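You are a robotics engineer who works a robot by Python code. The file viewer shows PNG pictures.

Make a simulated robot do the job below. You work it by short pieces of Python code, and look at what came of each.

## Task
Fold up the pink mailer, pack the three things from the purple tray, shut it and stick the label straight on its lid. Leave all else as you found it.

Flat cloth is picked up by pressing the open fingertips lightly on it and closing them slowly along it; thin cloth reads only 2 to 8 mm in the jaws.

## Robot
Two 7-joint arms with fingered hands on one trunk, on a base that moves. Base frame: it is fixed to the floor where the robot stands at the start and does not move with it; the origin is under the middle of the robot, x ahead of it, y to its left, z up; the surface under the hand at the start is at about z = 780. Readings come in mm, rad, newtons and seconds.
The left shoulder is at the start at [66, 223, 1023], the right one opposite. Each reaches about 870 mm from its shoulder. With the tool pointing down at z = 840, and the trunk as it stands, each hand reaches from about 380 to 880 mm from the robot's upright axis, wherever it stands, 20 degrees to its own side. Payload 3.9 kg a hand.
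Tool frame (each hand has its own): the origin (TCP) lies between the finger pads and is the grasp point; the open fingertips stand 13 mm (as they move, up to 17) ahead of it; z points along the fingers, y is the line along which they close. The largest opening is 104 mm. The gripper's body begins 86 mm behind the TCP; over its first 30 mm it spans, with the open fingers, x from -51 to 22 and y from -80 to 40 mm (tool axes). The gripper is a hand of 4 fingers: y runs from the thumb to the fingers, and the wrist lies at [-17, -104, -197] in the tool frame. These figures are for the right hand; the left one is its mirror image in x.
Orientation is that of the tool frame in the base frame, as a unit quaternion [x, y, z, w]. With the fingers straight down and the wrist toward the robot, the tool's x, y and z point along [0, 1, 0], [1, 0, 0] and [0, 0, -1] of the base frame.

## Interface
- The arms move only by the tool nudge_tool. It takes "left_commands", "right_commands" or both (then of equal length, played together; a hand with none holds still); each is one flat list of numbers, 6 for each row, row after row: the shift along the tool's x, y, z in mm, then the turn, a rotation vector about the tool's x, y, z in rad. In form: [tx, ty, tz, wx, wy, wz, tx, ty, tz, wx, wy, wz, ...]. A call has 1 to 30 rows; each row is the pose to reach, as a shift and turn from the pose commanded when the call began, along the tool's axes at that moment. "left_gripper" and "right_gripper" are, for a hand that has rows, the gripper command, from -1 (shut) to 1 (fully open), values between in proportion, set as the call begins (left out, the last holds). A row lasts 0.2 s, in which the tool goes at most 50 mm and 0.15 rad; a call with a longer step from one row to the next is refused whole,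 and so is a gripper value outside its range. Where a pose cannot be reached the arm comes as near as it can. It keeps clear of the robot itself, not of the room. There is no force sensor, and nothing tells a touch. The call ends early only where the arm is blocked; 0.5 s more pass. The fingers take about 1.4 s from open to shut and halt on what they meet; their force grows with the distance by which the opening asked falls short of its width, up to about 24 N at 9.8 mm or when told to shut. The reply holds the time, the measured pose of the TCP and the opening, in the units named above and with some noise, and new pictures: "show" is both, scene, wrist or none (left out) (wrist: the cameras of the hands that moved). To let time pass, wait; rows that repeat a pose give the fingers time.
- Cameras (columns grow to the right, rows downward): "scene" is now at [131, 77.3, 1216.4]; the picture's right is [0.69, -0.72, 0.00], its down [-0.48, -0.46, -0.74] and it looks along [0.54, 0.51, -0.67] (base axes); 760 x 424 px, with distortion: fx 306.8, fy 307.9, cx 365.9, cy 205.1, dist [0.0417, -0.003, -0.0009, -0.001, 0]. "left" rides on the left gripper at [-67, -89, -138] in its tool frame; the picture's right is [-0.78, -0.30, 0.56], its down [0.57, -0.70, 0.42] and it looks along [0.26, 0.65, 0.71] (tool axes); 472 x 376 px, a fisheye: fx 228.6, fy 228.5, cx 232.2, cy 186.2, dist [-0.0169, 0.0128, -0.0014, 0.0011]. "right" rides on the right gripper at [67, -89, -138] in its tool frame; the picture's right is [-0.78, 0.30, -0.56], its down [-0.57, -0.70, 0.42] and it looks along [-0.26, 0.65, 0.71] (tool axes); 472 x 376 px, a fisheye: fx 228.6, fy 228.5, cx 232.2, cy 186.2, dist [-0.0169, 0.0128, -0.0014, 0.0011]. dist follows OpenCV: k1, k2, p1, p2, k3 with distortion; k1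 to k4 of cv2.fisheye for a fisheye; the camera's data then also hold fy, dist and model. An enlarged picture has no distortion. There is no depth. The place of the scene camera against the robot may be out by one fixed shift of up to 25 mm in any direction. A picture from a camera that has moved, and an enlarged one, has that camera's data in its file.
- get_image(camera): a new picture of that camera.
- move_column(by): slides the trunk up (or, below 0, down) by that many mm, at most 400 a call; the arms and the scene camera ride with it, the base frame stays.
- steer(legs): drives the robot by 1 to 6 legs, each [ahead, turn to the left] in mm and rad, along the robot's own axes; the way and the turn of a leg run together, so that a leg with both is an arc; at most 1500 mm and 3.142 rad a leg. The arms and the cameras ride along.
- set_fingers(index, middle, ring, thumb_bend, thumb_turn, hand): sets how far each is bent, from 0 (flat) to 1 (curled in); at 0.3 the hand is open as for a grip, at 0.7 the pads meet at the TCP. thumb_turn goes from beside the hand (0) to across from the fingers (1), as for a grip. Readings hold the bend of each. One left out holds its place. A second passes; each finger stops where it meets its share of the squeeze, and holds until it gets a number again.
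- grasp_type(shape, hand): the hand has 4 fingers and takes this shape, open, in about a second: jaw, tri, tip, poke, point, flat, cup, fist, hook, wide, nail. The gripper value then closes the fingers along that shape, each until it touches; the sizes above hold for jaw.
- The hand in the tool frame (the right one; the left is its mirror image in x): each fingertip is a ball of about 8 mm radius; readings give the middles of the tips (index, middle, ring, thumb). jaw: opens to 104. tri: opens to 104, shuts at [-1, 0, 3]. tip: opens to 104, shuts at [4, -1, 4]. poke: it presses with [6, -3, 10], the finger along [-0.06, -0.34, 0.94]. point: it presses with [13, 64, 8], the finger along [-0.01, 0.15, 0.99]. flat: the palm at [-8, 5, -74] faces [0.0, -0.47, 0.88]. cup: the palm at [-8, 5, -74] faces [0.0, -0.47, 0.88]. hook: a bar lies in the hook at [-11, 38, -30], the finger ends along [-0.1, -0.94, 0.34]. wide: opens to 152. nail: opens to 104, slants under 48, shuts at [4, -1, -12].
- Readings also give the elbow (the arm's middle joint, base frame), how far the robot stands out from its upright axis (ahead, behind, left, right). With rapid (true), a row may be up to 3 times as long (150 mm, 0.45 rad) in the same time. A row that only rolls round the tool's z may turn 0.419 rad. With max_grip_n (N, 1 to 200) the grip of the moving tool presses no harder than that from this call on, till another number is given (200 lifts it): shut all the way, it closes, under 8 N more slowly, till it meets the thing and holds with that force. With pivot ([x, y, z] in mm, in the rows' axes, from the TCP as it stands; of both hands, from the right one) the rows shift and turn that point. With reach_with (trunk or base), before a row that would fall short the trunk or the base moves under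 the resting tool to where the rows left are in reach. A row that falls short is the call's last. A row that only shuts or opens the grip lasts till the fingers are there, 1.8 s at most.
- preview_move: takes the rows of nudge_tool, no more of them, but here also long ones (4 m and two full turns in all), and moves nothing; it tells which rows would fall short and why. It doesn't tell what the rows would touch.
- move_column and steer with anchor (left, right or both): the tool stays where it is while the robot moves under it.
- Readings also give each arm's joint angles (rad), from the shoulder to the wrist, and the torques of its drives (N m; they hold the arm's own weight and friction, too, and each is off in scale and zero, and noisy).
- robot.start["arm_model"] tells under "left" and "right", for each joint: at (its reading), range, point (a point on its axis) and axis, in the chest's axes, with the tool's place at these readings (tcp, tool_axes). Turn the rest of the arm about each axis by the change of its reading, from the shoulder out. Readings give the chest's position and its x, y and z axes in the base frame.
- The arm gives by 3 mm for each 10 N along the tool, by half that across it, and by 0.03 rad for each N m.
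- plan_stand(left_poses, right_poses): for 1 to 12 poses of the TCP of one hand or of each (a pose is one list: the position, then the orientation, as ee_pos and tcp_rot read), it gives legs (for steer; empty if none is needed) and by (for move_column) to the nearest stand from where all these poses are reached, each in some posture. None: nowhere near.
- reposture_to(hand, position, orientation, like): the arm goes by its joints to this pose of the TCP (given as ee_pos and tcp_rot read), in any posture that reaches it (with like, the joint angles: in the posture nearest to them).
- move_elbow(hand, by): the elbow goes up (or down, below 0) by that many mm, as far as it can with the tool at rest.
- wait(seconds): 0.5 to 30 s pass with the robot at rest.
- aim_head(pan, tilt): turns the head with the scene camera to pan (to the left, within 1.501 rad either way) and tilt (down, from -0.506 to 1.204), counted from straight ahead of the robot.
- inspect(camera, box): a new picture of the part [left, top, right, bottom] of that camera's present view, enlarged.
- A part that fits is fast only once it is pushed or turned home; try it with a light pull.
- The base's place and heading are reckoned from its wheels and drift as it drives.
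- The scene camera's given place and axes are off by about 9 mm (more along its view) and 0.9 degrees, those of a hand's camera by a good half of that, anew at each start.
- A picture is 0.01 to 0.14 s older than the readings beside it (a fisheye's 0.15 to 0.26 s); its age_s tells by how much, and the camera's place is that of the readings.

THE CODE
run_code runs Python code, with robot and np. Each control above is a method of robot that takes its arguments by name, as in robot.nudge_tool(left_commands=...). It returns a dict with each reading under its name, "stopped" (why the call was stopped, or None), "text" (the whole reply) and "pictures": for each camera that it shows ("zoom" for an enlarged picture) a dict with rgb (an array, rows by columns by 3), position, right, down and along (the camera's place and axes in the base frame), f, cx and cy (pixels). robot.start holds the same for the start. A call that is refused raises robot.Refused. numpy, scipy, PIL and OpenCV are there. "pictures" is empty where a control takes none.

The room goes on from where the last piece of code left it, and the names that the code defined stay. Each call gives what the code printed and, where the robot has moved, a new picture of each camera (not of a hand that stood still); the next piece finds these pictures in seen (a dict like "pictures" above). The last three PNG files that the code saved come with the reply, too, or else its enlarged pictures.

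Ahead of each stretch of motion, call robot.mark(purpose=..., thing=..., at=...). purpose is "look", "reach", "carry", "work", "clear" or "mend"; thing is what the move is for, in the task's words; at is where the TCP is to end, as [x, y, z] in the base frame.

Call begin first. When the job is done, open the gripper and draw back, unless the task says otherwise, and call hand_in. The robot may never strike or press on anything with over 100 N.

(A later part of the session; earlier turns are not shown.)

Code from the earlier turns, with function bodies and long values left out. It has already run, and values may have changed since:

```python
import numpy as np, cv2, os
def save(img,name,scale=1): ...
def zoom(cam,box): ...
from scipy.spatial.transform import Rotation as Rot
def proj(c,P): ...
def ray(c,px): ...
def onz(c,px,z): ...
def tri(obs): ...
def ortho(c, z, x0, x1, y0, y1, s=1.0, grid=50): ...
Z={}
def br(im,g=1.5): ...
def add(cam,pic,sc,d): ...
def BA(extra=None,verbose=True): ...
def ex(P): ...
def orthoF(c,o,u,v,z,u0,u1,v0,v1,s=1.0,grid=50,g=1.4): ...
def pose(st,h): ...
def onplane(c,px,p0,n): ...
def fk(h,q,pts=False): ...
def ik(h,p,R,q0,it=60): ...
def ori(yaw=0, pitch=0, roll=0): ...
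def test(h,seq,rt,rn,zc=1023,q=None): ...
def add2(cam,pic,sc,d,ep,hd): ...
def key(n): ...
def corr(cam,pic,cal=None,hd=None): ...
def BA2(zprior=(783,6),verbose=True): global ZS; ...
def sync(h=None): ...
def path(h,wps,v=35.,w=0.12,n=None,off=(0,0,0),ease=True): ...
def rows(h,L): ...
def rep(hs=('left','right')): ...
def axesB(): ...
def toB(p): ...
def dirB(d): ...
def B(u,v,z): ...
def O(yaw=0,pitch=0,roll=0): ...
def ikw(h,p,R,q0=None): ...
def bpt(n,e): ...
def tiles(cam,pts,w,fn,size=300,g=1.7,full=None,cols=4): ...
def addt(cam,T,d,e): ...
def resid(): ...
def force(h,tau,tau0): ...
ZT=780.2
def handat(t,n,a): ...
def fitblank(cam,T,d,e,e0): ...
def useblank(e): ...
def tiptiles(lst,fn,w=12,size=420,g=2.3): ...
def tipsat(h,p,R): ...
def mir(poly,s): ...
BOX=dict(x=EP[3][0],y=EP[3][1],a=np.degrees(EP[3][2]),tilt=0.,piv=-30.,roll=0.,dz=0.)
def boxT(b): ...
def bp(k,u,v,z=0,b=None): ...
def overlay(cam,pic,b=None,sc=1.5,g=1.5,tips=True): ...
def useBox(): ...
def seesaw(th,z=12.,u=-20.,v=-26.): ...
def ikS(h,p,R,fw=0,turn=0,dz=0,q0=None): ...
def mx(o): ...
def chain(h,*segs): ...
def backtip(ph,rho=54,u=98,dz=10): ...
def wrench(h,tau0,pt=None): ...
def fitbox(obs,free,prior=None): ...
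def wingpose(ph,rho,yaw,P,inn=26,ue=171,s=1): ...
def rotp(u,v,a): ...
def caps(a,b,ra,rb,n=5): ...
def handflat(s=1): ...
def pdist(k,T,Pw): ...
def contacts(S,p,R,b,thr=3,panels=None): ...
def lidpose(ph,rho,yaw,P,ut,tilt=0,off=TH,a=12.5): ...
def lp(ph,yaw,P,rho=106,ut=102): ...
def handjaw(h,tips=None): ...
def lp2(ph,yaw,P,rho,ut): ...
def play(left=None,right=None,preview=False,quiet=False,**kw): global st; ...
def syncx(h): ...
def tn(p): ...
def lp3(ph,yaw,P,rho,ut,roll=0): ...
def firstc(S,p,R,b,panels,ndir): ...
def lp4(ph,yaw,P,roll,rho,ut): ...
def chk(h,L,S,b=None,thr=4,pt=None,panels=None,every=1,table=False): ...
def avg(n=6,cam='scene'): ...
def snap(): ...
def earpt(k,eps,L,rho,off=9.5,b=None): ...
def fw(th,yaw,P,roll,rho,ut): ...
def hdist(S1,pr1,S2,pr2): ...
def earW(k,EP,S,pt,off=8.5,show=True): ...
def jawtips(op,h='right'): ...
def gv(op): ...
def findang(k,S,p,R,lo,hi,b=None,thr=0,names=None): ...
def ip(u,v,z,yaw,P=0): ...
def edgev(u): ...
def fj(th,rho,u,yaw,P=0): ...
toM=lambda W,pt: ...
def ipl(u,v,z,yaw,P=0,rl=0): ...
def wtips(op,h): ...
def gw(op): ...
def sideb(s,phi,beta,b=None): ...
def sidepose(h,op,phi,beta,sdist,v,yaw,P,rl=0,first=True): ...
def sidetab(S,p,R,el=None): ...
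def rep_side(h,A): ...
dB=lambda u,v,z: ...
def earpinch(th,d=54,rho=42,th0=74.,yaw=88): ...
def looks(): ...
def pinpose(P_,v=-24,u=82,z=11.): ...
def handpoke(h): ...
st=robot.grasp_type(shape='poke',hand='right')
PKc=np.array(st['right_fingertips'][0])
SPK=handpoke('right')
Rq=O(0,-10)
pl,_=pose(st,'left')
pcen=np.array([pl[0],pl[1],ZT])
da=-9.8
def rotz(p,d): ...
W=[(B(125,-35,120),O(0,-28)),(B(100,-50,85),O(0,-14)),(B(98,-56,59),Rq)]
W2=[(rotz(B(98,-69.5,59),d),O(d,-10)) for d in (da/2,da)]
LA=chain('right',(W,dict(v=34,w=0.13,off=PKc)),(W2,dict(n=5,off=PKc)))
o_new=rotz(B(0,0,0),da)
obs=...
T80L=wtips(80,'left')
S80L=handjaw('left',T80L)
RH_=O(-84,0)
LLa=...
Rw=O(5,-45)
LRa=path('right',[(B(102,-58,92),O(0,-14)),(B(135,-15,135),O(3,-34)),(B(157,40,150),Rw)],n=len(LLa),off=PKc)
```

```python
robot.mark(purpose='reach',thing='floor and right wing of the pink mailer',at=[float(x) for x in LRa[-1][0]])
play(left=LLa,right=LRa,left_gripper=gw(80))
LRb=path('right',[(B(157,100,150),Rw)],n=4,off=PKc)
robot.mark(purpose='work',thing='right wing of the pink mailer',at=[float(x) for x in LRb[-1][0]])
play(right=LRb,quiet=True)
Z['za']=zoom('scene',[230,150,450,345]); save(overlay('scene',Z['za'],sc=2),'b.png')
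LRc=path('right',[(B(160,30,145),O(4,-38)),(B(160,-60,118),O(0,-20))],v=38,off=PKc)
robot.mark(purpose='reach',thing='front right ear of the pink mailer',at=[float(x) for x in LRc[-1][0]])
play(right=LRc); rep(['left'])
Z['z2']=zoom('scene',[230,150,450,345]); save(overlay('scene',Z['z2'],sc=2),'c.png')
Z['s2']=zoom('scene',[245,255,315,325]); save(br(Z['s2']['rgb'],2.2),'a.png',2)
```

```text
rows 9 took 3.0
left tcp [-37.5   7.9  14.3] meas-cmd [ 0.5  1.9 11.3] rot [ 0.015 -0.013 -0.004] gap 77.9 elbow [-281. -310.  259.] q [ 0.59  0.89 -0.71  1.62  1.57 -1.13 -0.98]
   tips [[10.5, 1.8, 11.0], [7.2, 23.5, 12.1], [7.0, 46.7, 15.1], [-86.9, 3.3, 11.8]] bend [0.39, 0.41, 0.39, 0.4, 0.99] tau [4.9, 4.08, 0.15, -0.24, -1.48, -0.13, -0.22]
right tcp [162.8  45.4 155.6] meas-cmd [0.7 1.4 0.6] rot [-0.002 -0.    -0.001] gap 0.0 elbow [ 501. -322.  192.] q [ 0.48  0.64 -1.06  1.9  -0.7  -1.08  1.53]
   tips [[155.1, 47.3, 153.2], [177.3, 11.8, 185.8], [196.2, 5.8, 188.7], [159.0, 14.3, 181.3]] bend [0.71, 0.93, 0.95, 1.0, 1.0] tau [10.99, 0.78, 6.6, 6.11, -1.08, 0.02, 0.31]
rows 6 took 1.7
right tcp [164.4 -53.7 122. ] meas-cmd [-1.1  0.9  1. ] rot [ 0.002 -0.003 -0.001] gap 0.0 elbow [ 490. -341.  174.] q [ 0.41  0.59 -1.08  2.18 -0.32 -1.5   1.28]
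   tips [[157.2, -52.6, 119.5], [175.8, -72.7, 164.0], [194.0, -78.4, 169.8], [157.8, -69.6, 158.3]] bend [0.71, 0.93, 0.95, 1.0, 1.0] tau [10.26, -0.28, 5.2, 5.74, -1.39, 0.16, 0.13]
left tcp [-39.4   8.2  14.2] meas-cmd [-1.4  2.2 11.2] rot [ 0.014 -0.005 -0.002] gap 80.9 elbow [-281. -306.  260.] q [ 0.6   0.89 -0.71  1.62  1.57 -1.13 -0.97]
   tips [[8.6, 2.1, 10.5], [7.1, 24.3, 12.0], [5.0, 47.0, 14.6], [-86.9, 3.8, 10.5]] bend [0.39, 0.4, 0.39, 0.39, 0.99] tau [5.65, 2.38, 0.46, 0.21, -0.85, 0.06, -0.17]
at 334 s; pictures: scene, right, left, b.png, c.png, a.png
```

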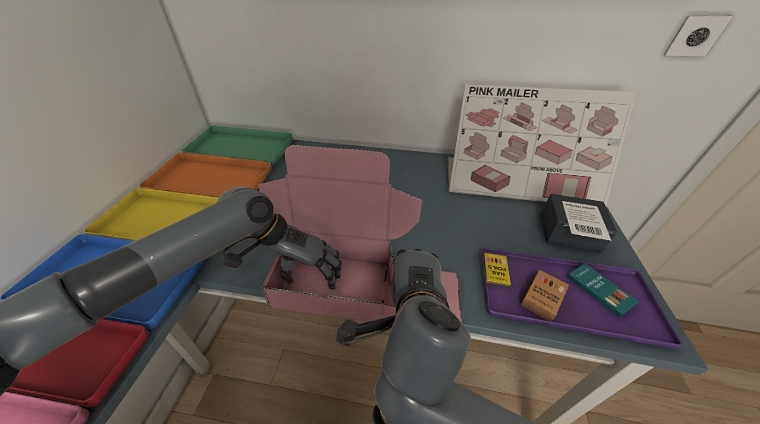

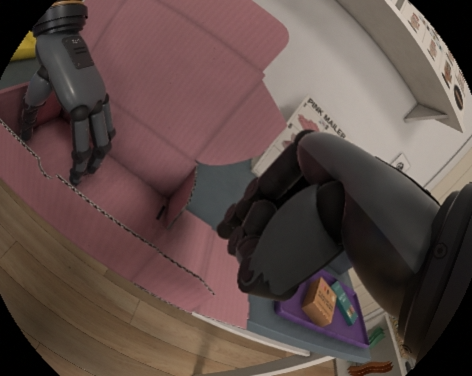

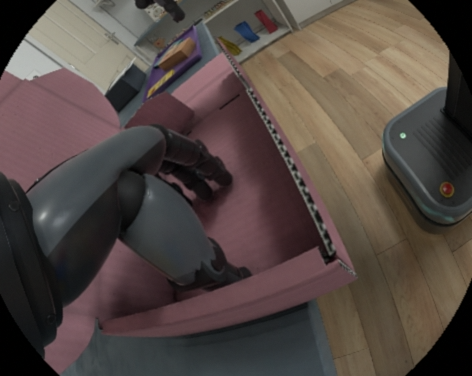

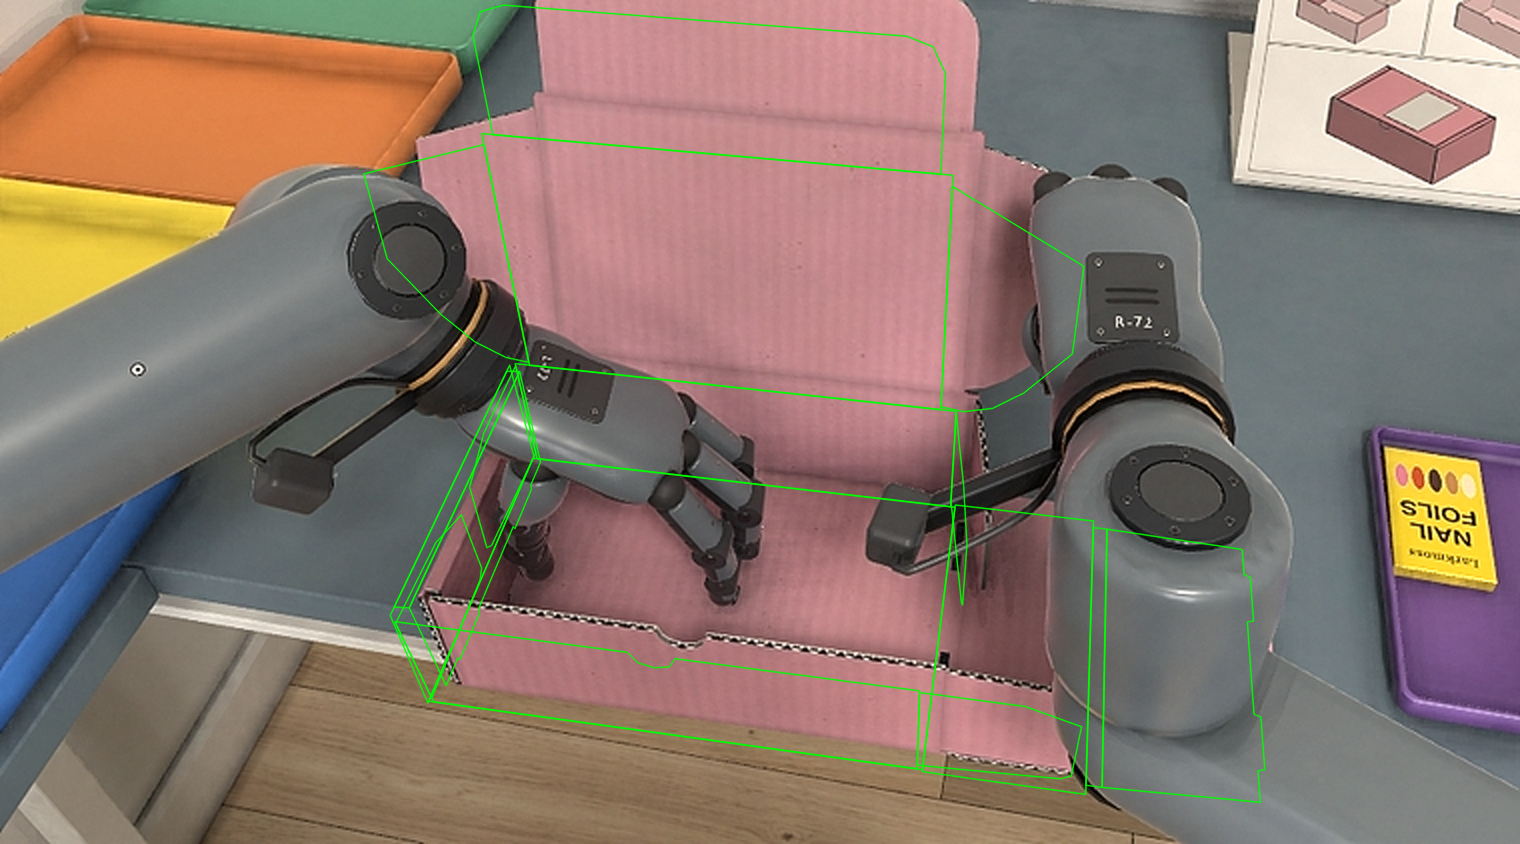

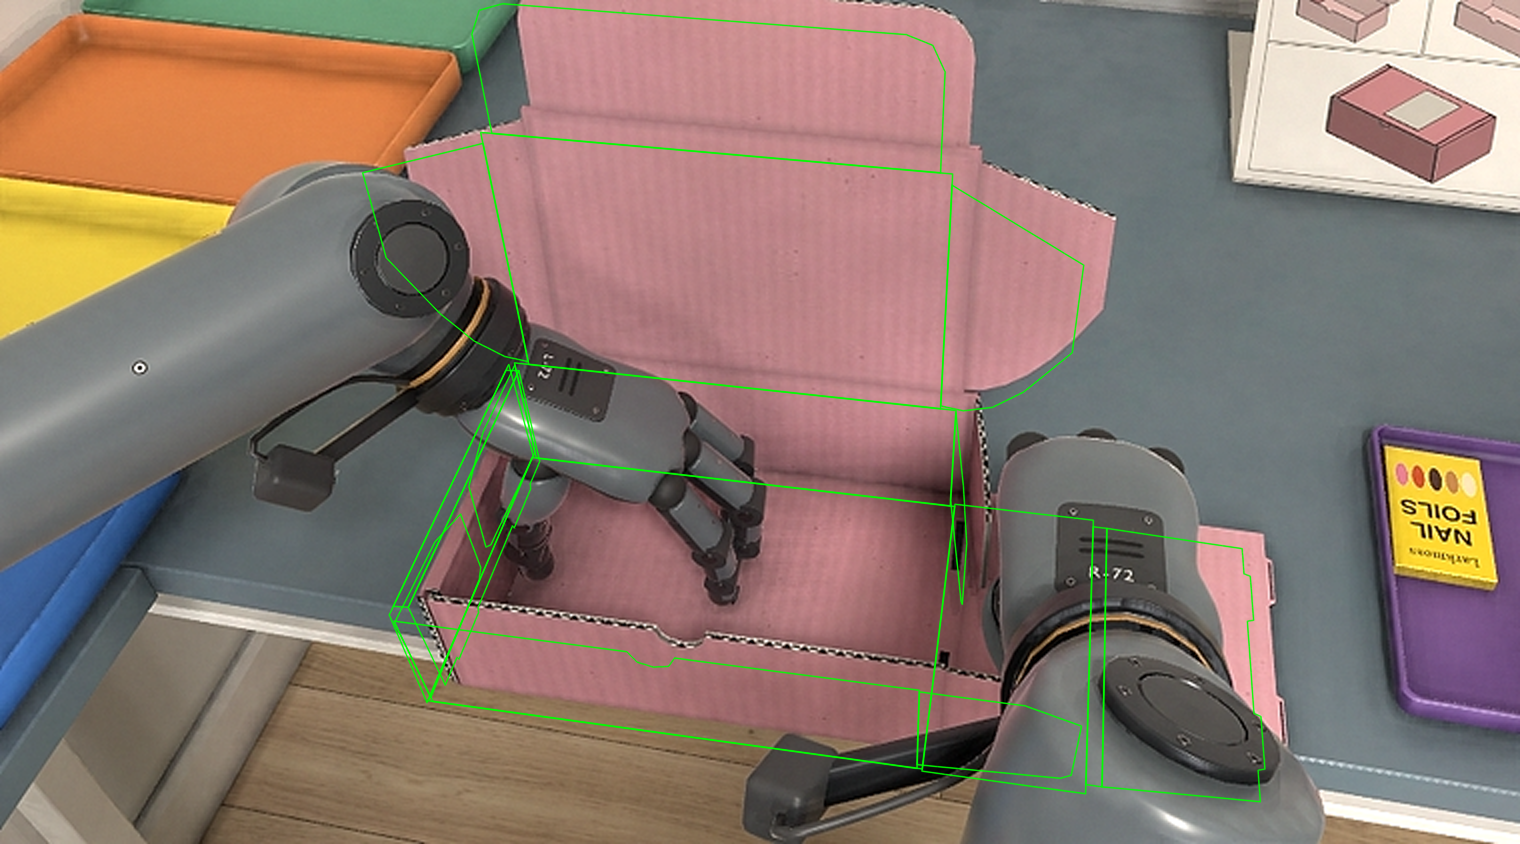

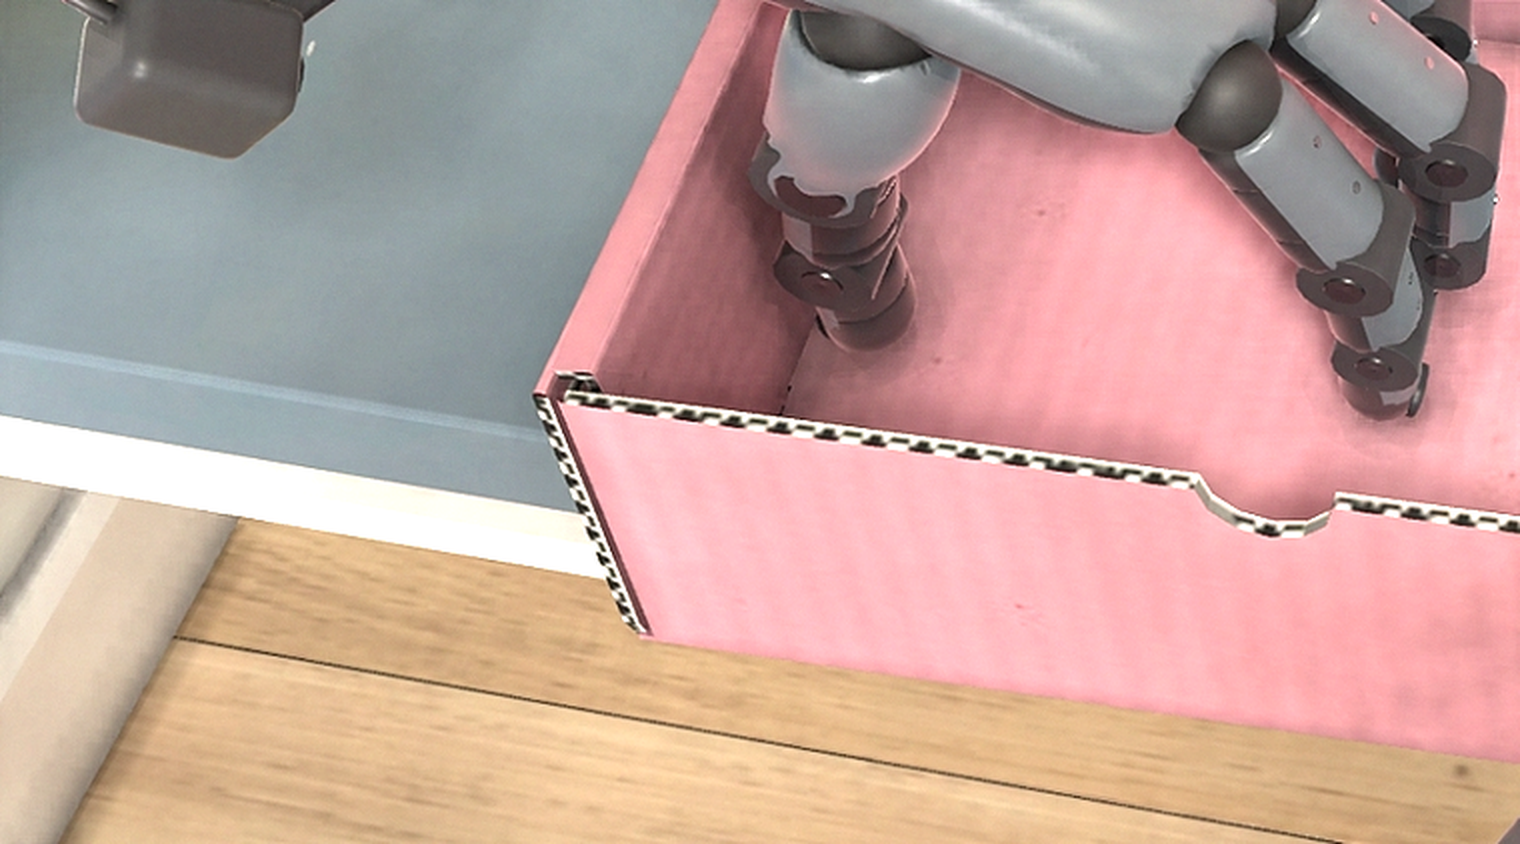

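```python
BOX.update(wR=3.)
Z['r2']=zoom('right',[100,90,330,350]); 
obs=[('scene',Z['z2'],2,{('lid',-107.8,292):(523,107),('lid',107.8,292):(981,147),('wR',171,263.5,-1.5):(1115,215),('wL',-171,263.5,-1.5):(406,150),('lid',107.8,148):(965,390),('F',-115.6,-74.3,-3):(459,682),('F',-115.6,-146.4,-1.5):(429,596),('iR',268.9,68.6):(1264,533),('floor',111.6,-25):(945,653),('floor',111.6,53):(961,521),('floor',111.6,25):(956,569)}),
('scene',Z['s2'],2,{('F',-115.6,-74.3,-3):(652,638),('F',-115.6,-146.4,-1.5):(566,399),('F',-10.5,-146.4,-1.5):(1196,480),('F',10.5,-146.4,-1.5):(1337,500)})]
fitbox(obs,['x','y','a','F','lid','wR','Bk']); useBox(); rep()
print([round(edgev(u_),1) for u_ in (-118,112,215,269)])
save(overlay('right',Z['r2'],sc=2,g=2.2),'a.png'); save(overlay('scene',Z['z2'],sc=2),'c.png')
```

```text
{'x': 253.2, 'y': 452.3, 'a': 16.0, 'F': 89.7, 'lid': -2.3, 'wR': 1.6, 'Bk': 85.8} origin in frame [10.8 12.3] rms 0.75
left tcp [-50.2  -4.4  14.2] meas-cmd [-1.4  2.2 11.2] rot [ 0.014 -0.005 -0.002] gap 80.9 elbow [-290. -321.  260.] q [ 0.6   0.89 -0.71  1.62  1.57 -1.13 -0.97]
   tips [[-2.1, -10.2, 10.5], [-3.8, 12.0, 12.0], [-6.1, 34.7, 14.6], [-97.6, -9.2, 10.5]] bend [0.39, 0.4, 0.39, 0.39, 0.99] tau [5.65, 2.38, 0.46, 0.21, -0.85, 0.06, -0.17]
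right tcp [154.1 -64.9 122. ] meas-cmd [-1.1  0.9  1. ] rot [ 0.002 -0.003 -0.001] gap 0.0 elbow [ 482. -349.  174.] q [ 0.41  0.59 -1.08  2.18 -0.32 -1.5   1.28]
   tips [[146.9, -63.8, 119.5], [165.6, -83.7, 164.0], [183.9, -89.4, 169.8], [147.6, -80.8, 158.3]] bend [0.71, 0.93, 0.95, 1.0, 1.0] tau [10.26, -0.28, 5.2, 5.74, -1.39, 0.16, 0.13]
[np.float64(-42.5), np.float64(-47.7), np.float64(-50.0), np.float64(-51.2)]
at 334 s; pictures: a.png, c.png
```

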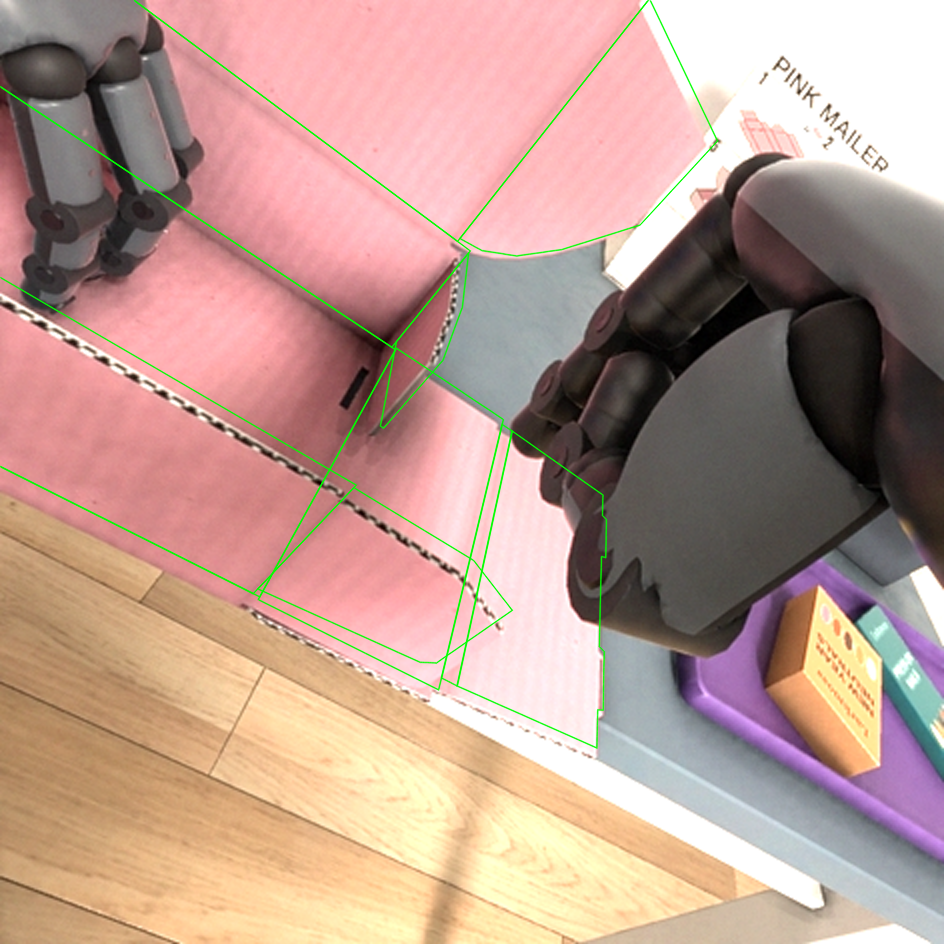

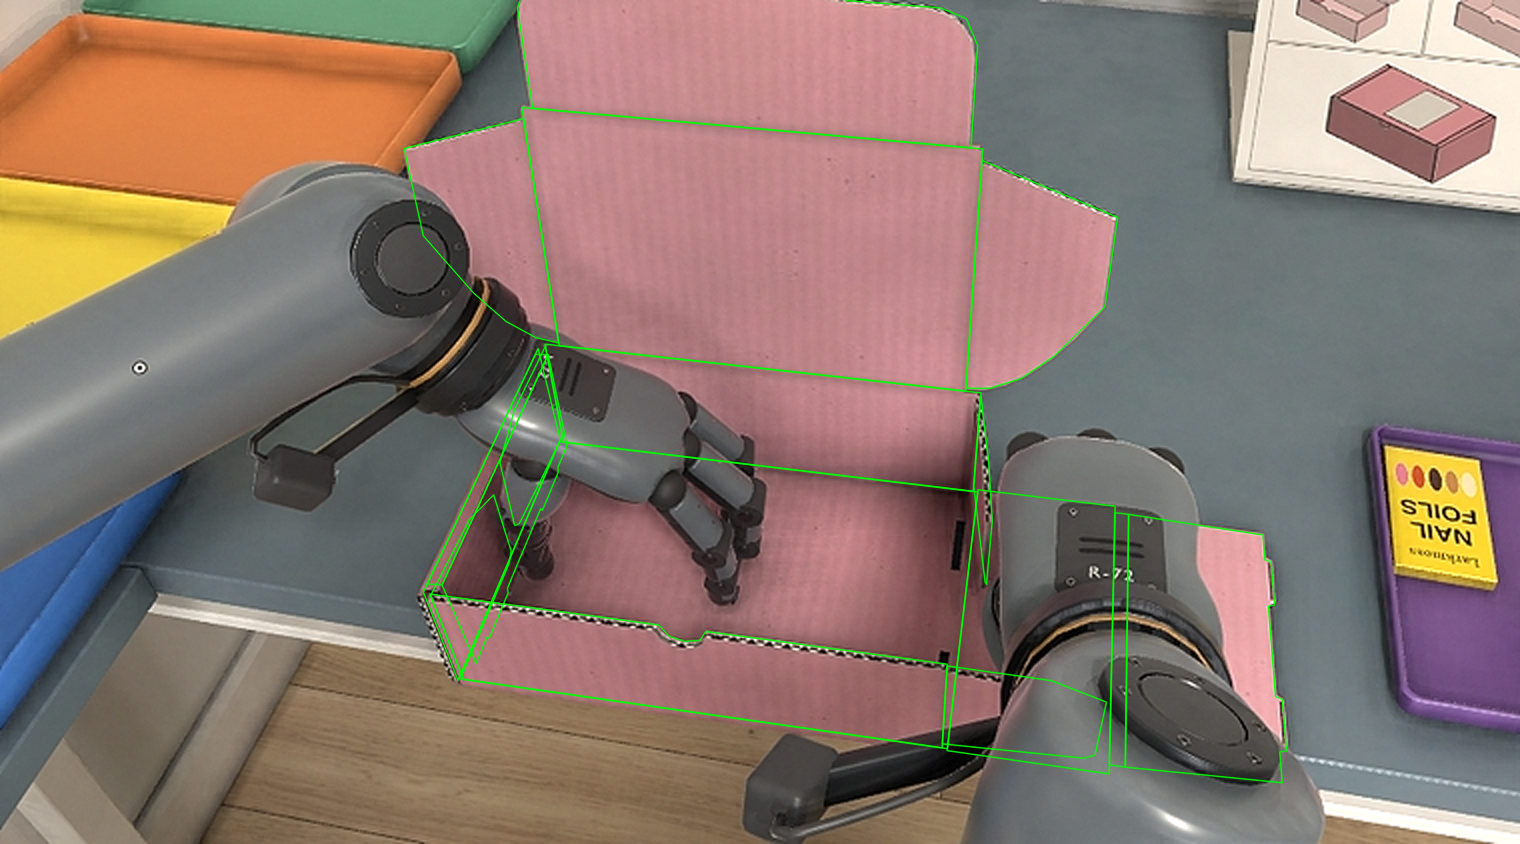

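```python
PKc=np.array(st['right_fingertips'][0])
def handpoke(h):
    s=1 if h=='right' else -1; S=[]
    S+=[('index',p,r) for p,r in caps((14,29,-80),(11,22,-38),11,10)+caps((11,22,-38),np.array(PKc)*[1,1,1],10,8)]
    for nm,x in (('middle',-11),('ring',-33)):
        S+=[(nm,p,r) for p,r in caps((x,31,-80),(x,31,-37),11,11)+caps((x,31,-37),(x,8,-28),11,10)+caps((x,8,-28),(x,-4,-47),10,9)]
    S+=[('thumb',p,r) for p,r in caps((5,-31,-96),(8,-40,-52),14,13)+caps((8,-40,-52),(10,-20,-34),12,9)+caps((10,-20,-34),(7,-3,-40),9,9)]
    for x in [10,-11,-33]: S+=[('palm',p,r) for p,r in caps((x,18,-88),(x*0.6-5,-40,-120),14,18,6)]
    S+=[('flange',np.array([-17,-56,-135.]),40),('cam',np.array([67,-98,-150.]),20),('wrist',np.array([-17,-104,-197.]),58)]
    return [(n,np.array(p)*[s,1,1],r) for n,p,r in S]
SPK=handpoke('right'); print(PKc)
BOX.update(eFR=0.,eBR=81.,Bk=86.5,lid=-3.)
def etip(sv,e,rho=44,z=58,off=10.):
    e=np.radians(e); return B(115.6+rho*np.cos(e)+off*np.sin(e), sv*(75.3-rho*np.sin(e)+off*np.cos(e))-1.5, z)
Rf=O(0,-10); Rb=O(0,-25)
EF_=[(0,Rf),(25,Rf),(50,Rf),(75,Rf),(100,Rf),(120,Rf),(140,Rf),(160,Rf)]
for e,R in EF_:
    b=dict(BOX); b['eFR']=e; p=etip(-1,e)-R@PKc
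    print('F',e,np.round(toB(p+R@PKc)),{k[0]+'-'+k[1]:v[0] for k,v in contacts(SPK,p,R,b,6).items()},hdist(SPK,(p,R),handjaw('left'),pose(st,'left'))[0])
for e in (81,100,120,140,160):
    b=dict(BOX); b.update(eFR=90,eBR=e); R=Rb; p=etip(1,e)-R@PKc
    print('B',e,np.round(toB(p+R@PKc)),{k[0]+'-'+k[1]:v[0] for k,v in contacts(SPK,p,R,b,8).items()},hdist(SPK,(p,R),handjaw('left'),pose(st,'left'))[0])
```

```text
[7.2 0.2 2.7]
F 0 [160. -87.  58.] {'index-eFR': -3.0} 156
F 25 [160. -67.  58.] {'index-eFR': -3.2} 148
F 50 [152. -50.  58.] {'index-eFR': -3.2} 135
F 75 [137. -37.  58.] {'index-eFR': -2.8} 117
F 100 [118. -32.  58.] {'index-eFR': -2.2} 98
F 120 [102. -34.  58.] {'index-eFR': -2.1} 84
F 140 [ 88. -41.  58.] {'index-eFR': -2.7} 75
F 160 [ 78. -52.  58.] {'index-eFR': -3.0} 70
B 81 [132.  32.  58.] {'index-eBR': -3.0} 107
B 100 [118.  29.  58.] {'index-eBR': -1.8, 'thumb-eFR': 7.2} 93
B 120 [102.  31.  58.] {'index-eBR': -0.4} 78
B 140 [88. 38. 58.] {'index-eBR': 0.8} 64
B 160 [78. 49. 58.] {'index-eBR': 1.8} 54
at 334 s; pictures: none, as the robot has not moved
```

```python
A0=path('right',[(B(158,-98,95),O(0,-14)),(B(160,-98,60),Rf)],v=30,off=PKc)
robot.mark(purpose='work',thing='front right ear of the pink mailer',at=[float(x) for x in etip(-1,156)-Rf@PKc])
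LA=chain('right',([(B(158,-98,95),O(0,-14)),(B(160,-97,60),Rf)],dict(v=30,off=PKc)),
   ([(etip(-1,e),Rf) for e in (0,25,50,75,100,120,140,156)],dict(v=19,off=PKc)),
   ([(etip(-1,e),Rf) for e in (140,120,100)]+[(B(134,-24,58),O(0,-16)),(B(143,8,58),Rb)],dict(v=24,off=PKc)))
print(len(LA)); play(right=LA); rep(['left'])
Z['z2']=zoom('scene',[230,150,450,345]); save(overlay('scene',Z['z2'],sc=2),'c.png')
Z['r2']=zoom('right',[100,90,330,350]); save(overlay('right',Z['r2'],sc=2,g=2.2),'a.png')
Z['l2']=zoom('left',[110,40,290,220]); save(overlay('left',Z['l2'],sc=2,g=2.2),'b.png')
```

```text
17
rows 17 took 3.9
right tcp [151.9   8.3  59.2] meas-cmd [ 1.7  1.6 -1.2] rot [-0.001 -0.002 -0.   ] gap 0.0 elbow [ 468. -337.  173.] q [ 0.45  0.54 -1.09  1.84 -0.42 -1.23  1.42]
   tips [[144.8, 9.6, 56.8], [163.4, -14.1, 99.4], [181.6, -20.3, 104.8], [145.4, -10.6, 94.1]] bend [0.71, 0.93, 0.95, 1.0, 1.0] tau [10.92, -0.14, 5.6, 6.8, -1.4, 0.26, 0.29]
left tcp [-49.2  -3.4  15.2] meas-cmd [-0.5  3.3 12.2] rot [ 0.015 -0.009 -0.004] gap 82.1 elbow [-290. -321.  260.] q [ 0.59  0.89 -0.71  1.62  1.57 -1.13 -0.97]
   tips [[-1.2, -9.2, 11.7], [-3.2, 13.2, 12.1], [-5.1, 35.7, 15.8], [-97.5, -8.7, 12.2]] bend [0.39, 0.39, 0.39, 0.38, 0.99] tau [5.64, 2.96, 0.08, 0.14, -1.21, -0.27, -0.2]
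at 338 s; pictures: scene, right, c.png, a.png, b.png
```

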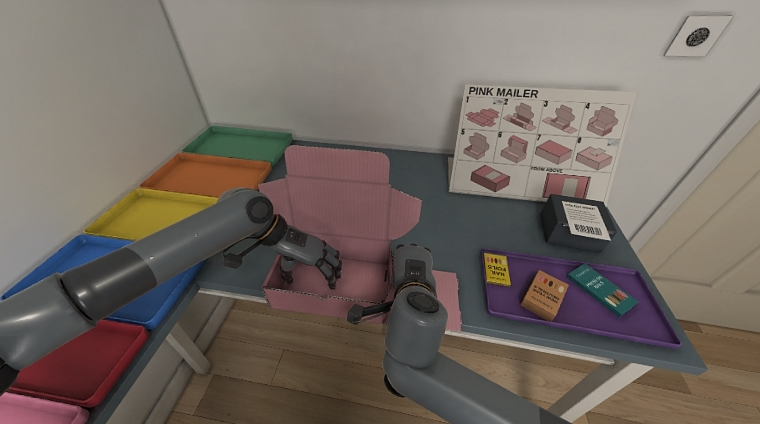

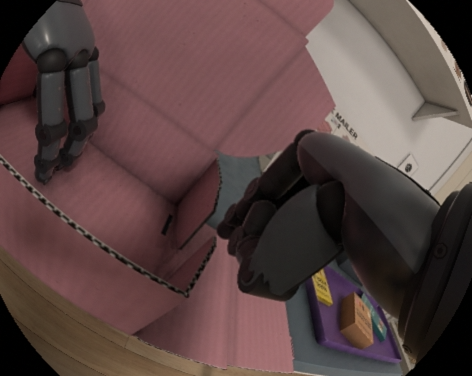

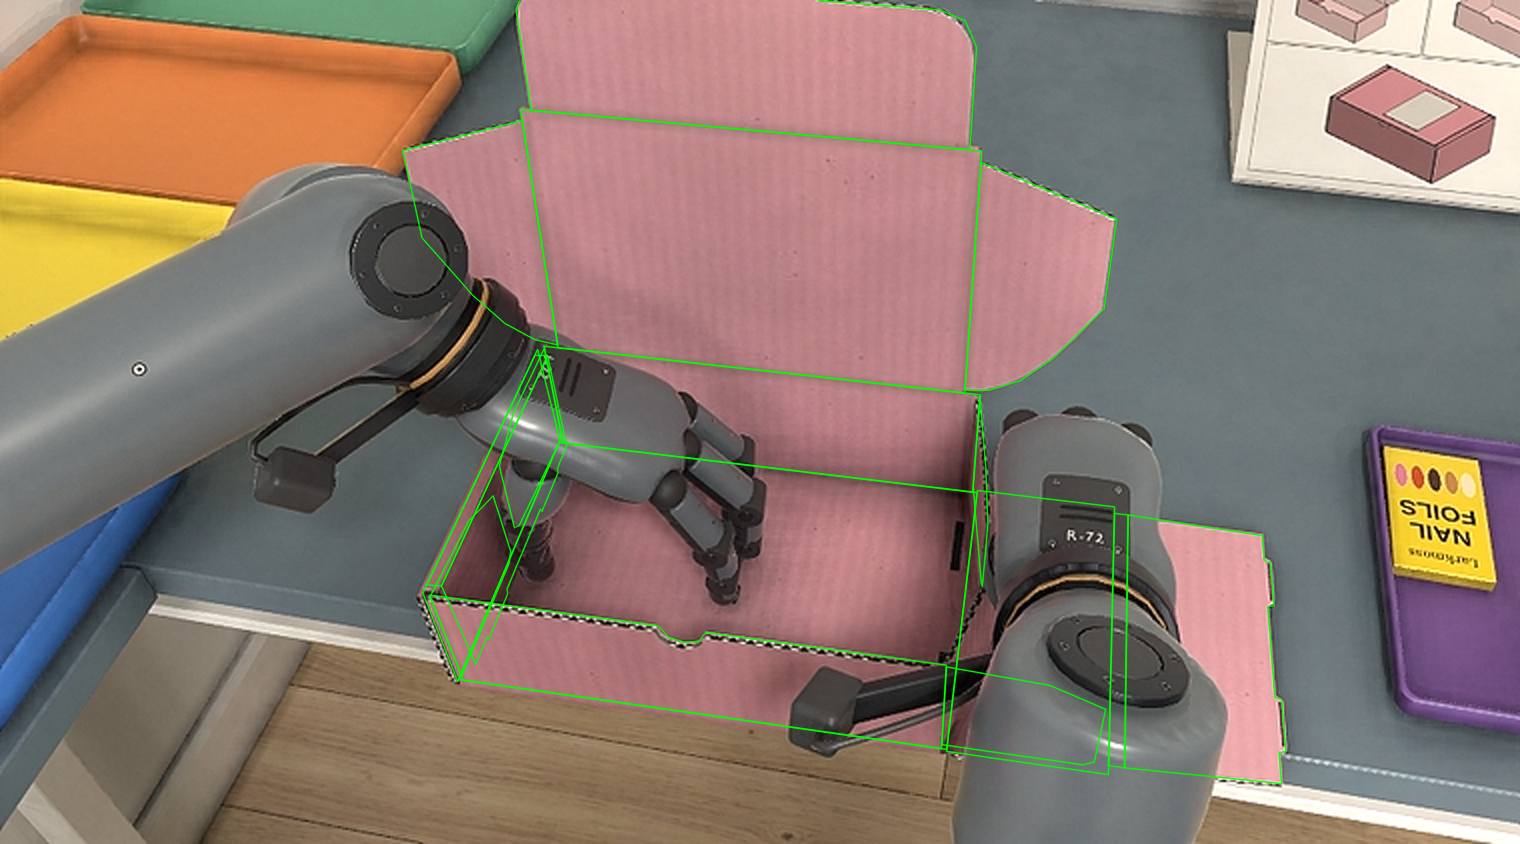

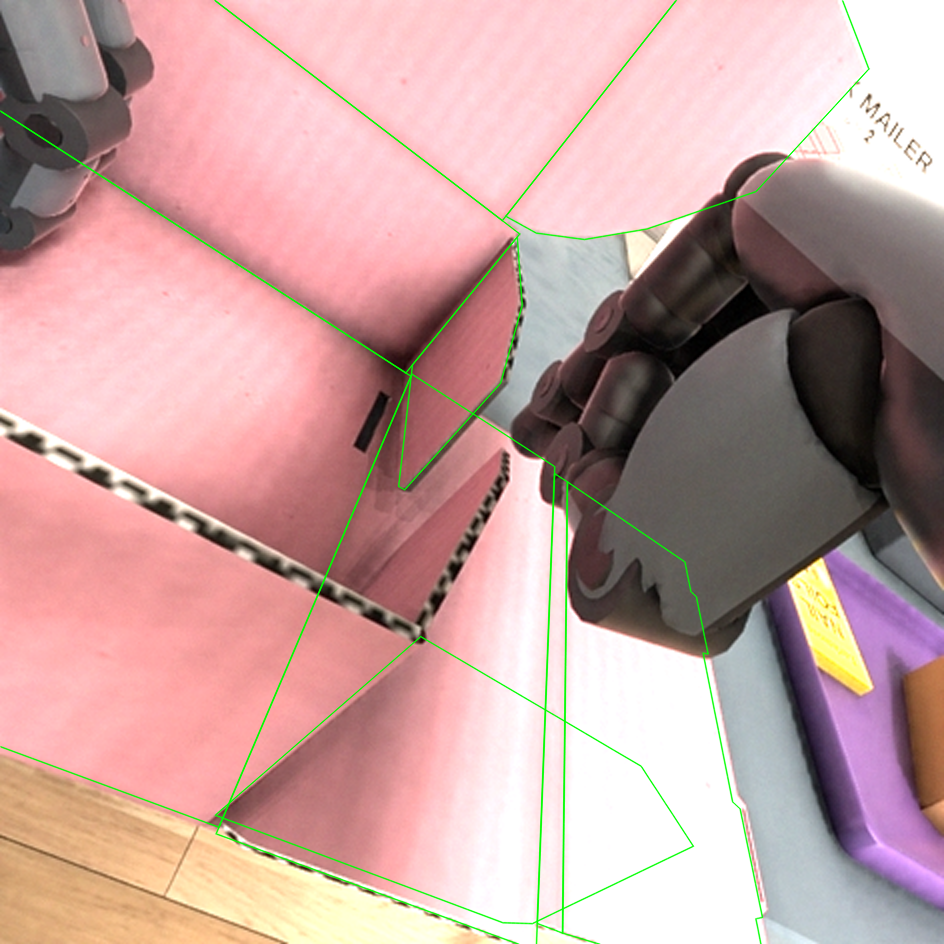

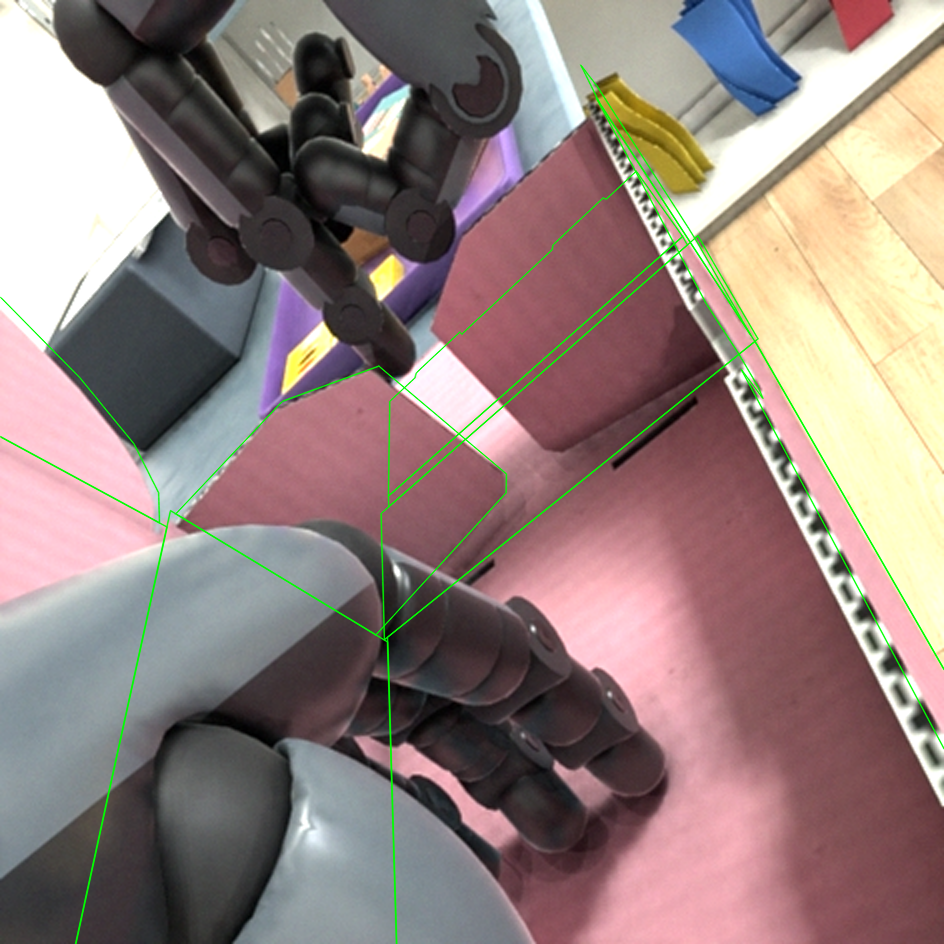

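```python
BOX.update(eFR=80.)
obs=[('right',Z['r2'],2,{('eFR',184.6,-128.4,-1.5):(505,452),('eBR',184.6,130,-1.5):(504,382),('eBR',184.6,83,-1.5):(403,489),('F',115.6,-146.4,-1.5):(420,636)}),
('left',Z['l2'],2,{('eFR',184.6,-128.4,0):(432,330),('eFR',159.9,-141.4,0):(462,238),('eFR',184.6,-82,0):(545,449),('eBR',184.6,130,0):(376,370),('eBR',184.6,83,0):(505,474)})]
fitbox(obs,['eFR','eBR'])
```

```text
{'eFR': 76.8, 'eBR': 82.1} origin in frame [0. 0.] rms 0.44
at 338 s; pictures: none, as the robot has not moved
```

```python
robot.mark(purpose='work',thing='front right ear of the pink mailer',at=[float(x) for x in etip(-1,164)-Rf@PKc])
LA=path('right',[(B(146,-22,58),O(0,-16))]+[(etip(-1,e),Rf) for e in (75,100,120,140,164)],v=21,off=PKc)
play(right=LA+[LA[-1]]*4)
Z['r3']=zoom('right',[120,130,330,350]); b=dict(BOX); b['eFR']=164; save(overlay('right',Z['r3'],b,sc=2,g=2.2),'b.png')
LA=path('right',[(etip(-1,e),Rf) for e in (140,120,100,80)]+[(B(146,-22,58),O(0,-16)),(B(143,8,58),Rb)],v=20,off=PKc)
play(right=LA)
Z['r2']=zoom('right',[100,90,330,350]); save(overlay('right',Z['r2'],sc=2,g=2.2),'a.png')
Z['l2']=zoom('left',[110,40,290,220]); save(overlay('left',Z['l2'],sc=2,g=2.2),'c.png')
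```

```text
rows 11 took 3.4
right tcp [ 82.  -56.2  60.2] meas-cmd [-1.3 -0.5 -0.4] rot [ 0.001 -0.003 -0.001] gap 0.0 elbow [ 411. -321.  164.] q [ 0.51  0.35 -1.13  1.88 -0.19 -1.52  1.31]
   tips [[74.8, -55.5, 57.6], [93.3, -67.5, 104.9], [111.6, -72.2, 111.6], [75.4, -65.5, 98.8]] bend [0.71, 0.93, 0.95, 1.0, 1.0] tau [9.9, -3.25, 4.04, 6.54, -1.23, 0.24, 0.25]
rows 7 took 1.9
right tcp [149.8   7.7  62. ] meas-cmd [-0.4  1.   1.6] rot [-0.001 -0.007 -0.004] gap 0.0 elbow [ 468. -336.  177.] q [ 0.45  0.53 -1.09  1.84 -0.42 -1.24  1.41]
   tips [[143.4, 10.1, 59.0], [160.9, -14.7, 102.3], [179.1, -21.0, 107.7], [143.0, -11.2, 96.9]] bend [0.71, 0.93, 0.95, 1.0, 1.0] tau [10.0, 0.08, 5.01, 6.54, -1.25, 0.31, 0.27]
at 343 s; pictures: scene, left, b.png, a.png, c.png
```

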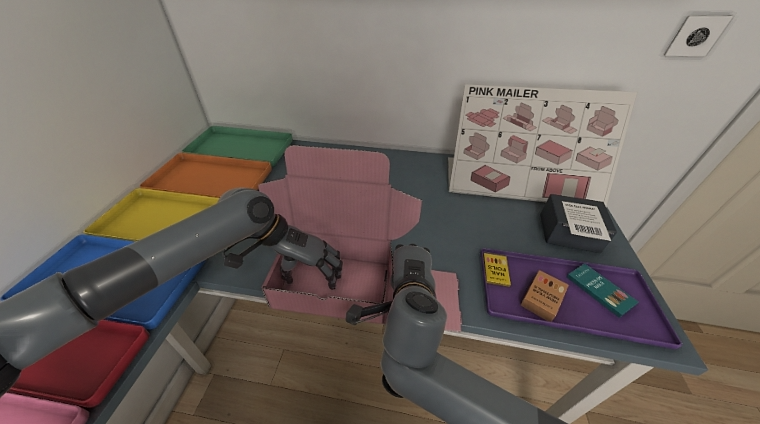

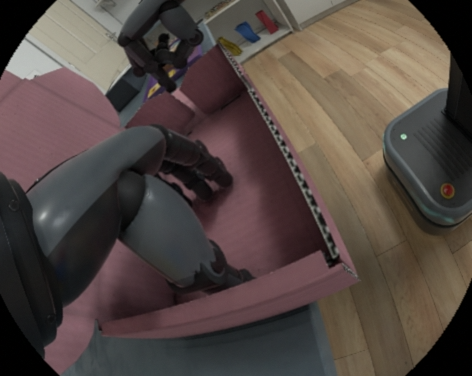

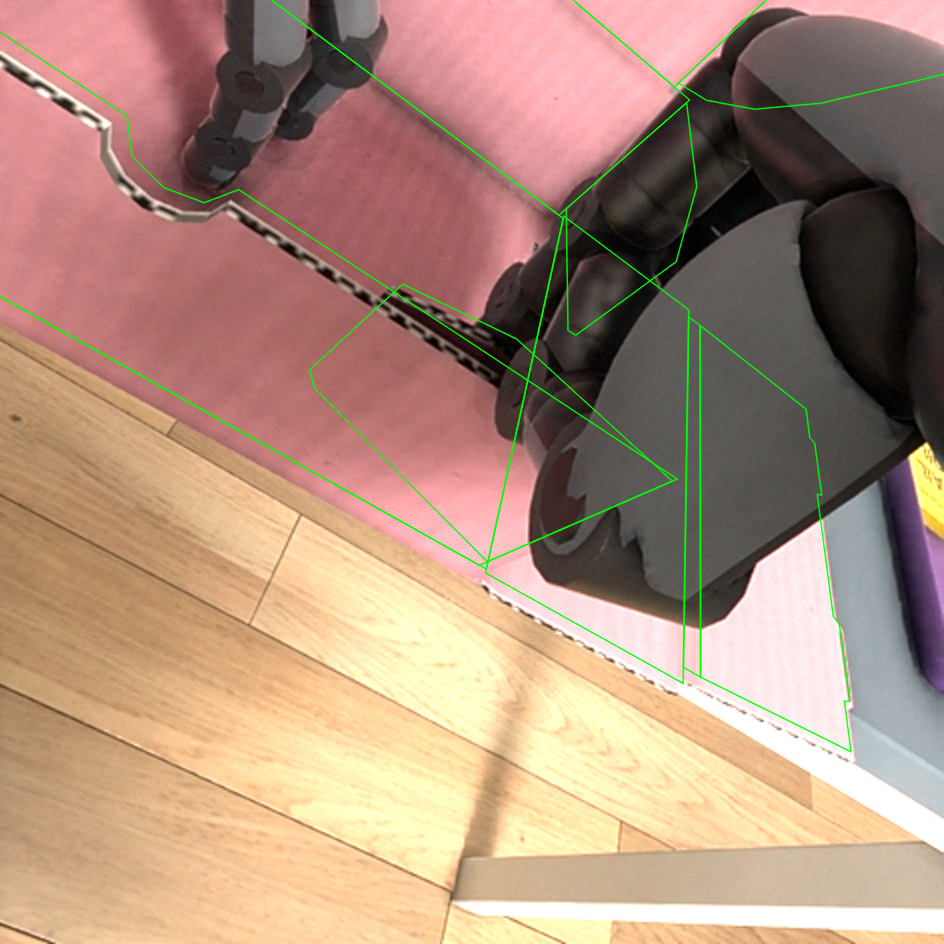

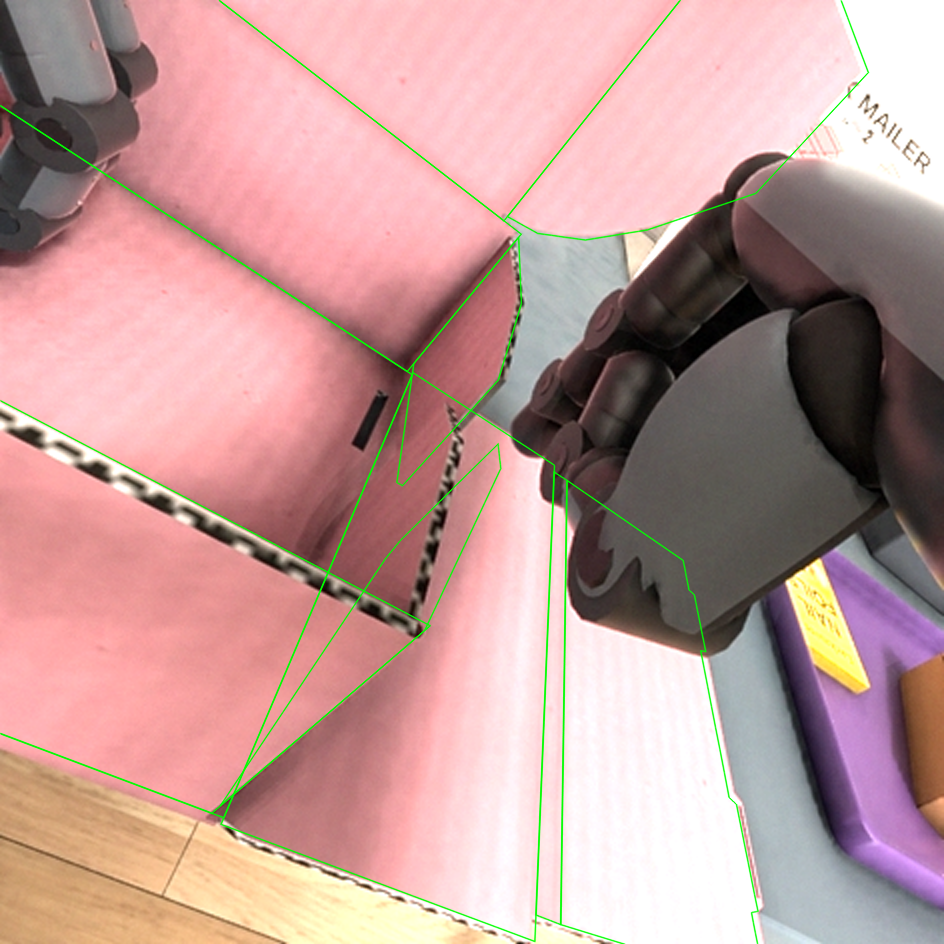

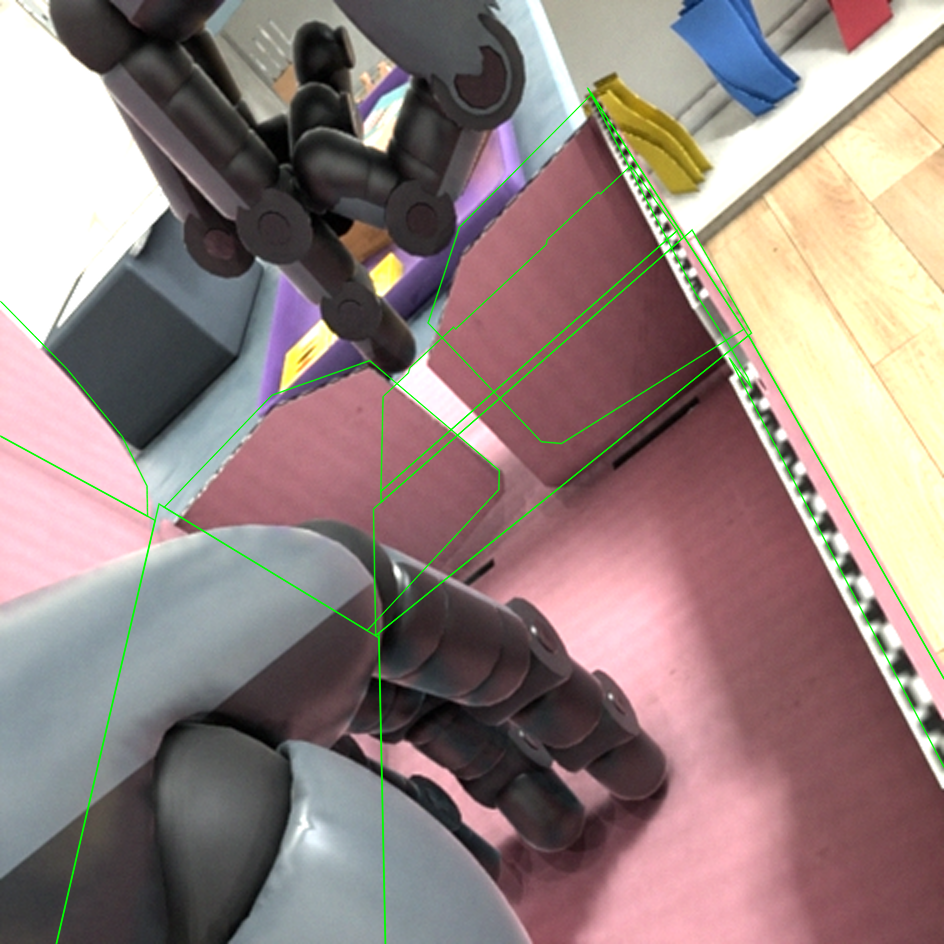

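```python
robot.mark(purpose='work',thing='back right ear of the pink mailer',at=[float(x) for x in etip(1,162)-Rb@PKc])
BOX.update(eFR=90.)
LA=path('right',[(B(142,28,58),Rb)]+[(etip(1,e),Rb) for e in (82,100,120,140,162)],v=21,off=PKc)
play(right=LA+[LA[-1]]*2,quiet=True)
Z['r3']=zoom('right',[120,90,330,310]); b=dict(BOX); b['eBR']=162; save(overlay('right',Z['r3'],b,sc=2,g=2.2),'b.png')
LA=path('right',[(etip(1,e),Rb) for e in (140,120,100,82)]+[(B(160,15,62),Rb),(B(200,-70,70),O(-5,-25)),(B(205,-135,55),O(-8,-27))],v=27,off=PKc)
play(right=LA)
Z['r2']=zoom('right',[60,60,330,330]); save(overlay('right',Z['r2'],sc=2,g=2.2),'a.png')
Z['l2']=zoom('left',[110,40,290,220]); save(overlay('left',Z['l2'],sc=2,g=2.2),'c.png')
```

```text
rows 11 took 2.8
right tcp [ 213.  -138.2   56.8] meas-cmd [ 1.  -0.9 -0.5] rot [-0.002 -0.005 -0.004] gap 0.0 elbow [ 524. -437.  171.] q [ 0.12  0.73 -1.22  2.2  -0.77 -1.46  1.56]
   tips [[206.8, -136.4, 54.3], [220.8, -163.4, 96.3], [237.9, -172.3, 101.4], [202.5, -158.7, 90.7]] bend [0.71, 0.93, 0.95, 1.0, 1.0] tau [4.97, 1.03, 3.43, 7.0, -1.31, -0.03, 0.13]
at 348 s; pictures: scene, right, b.png, a.png, c.png
```

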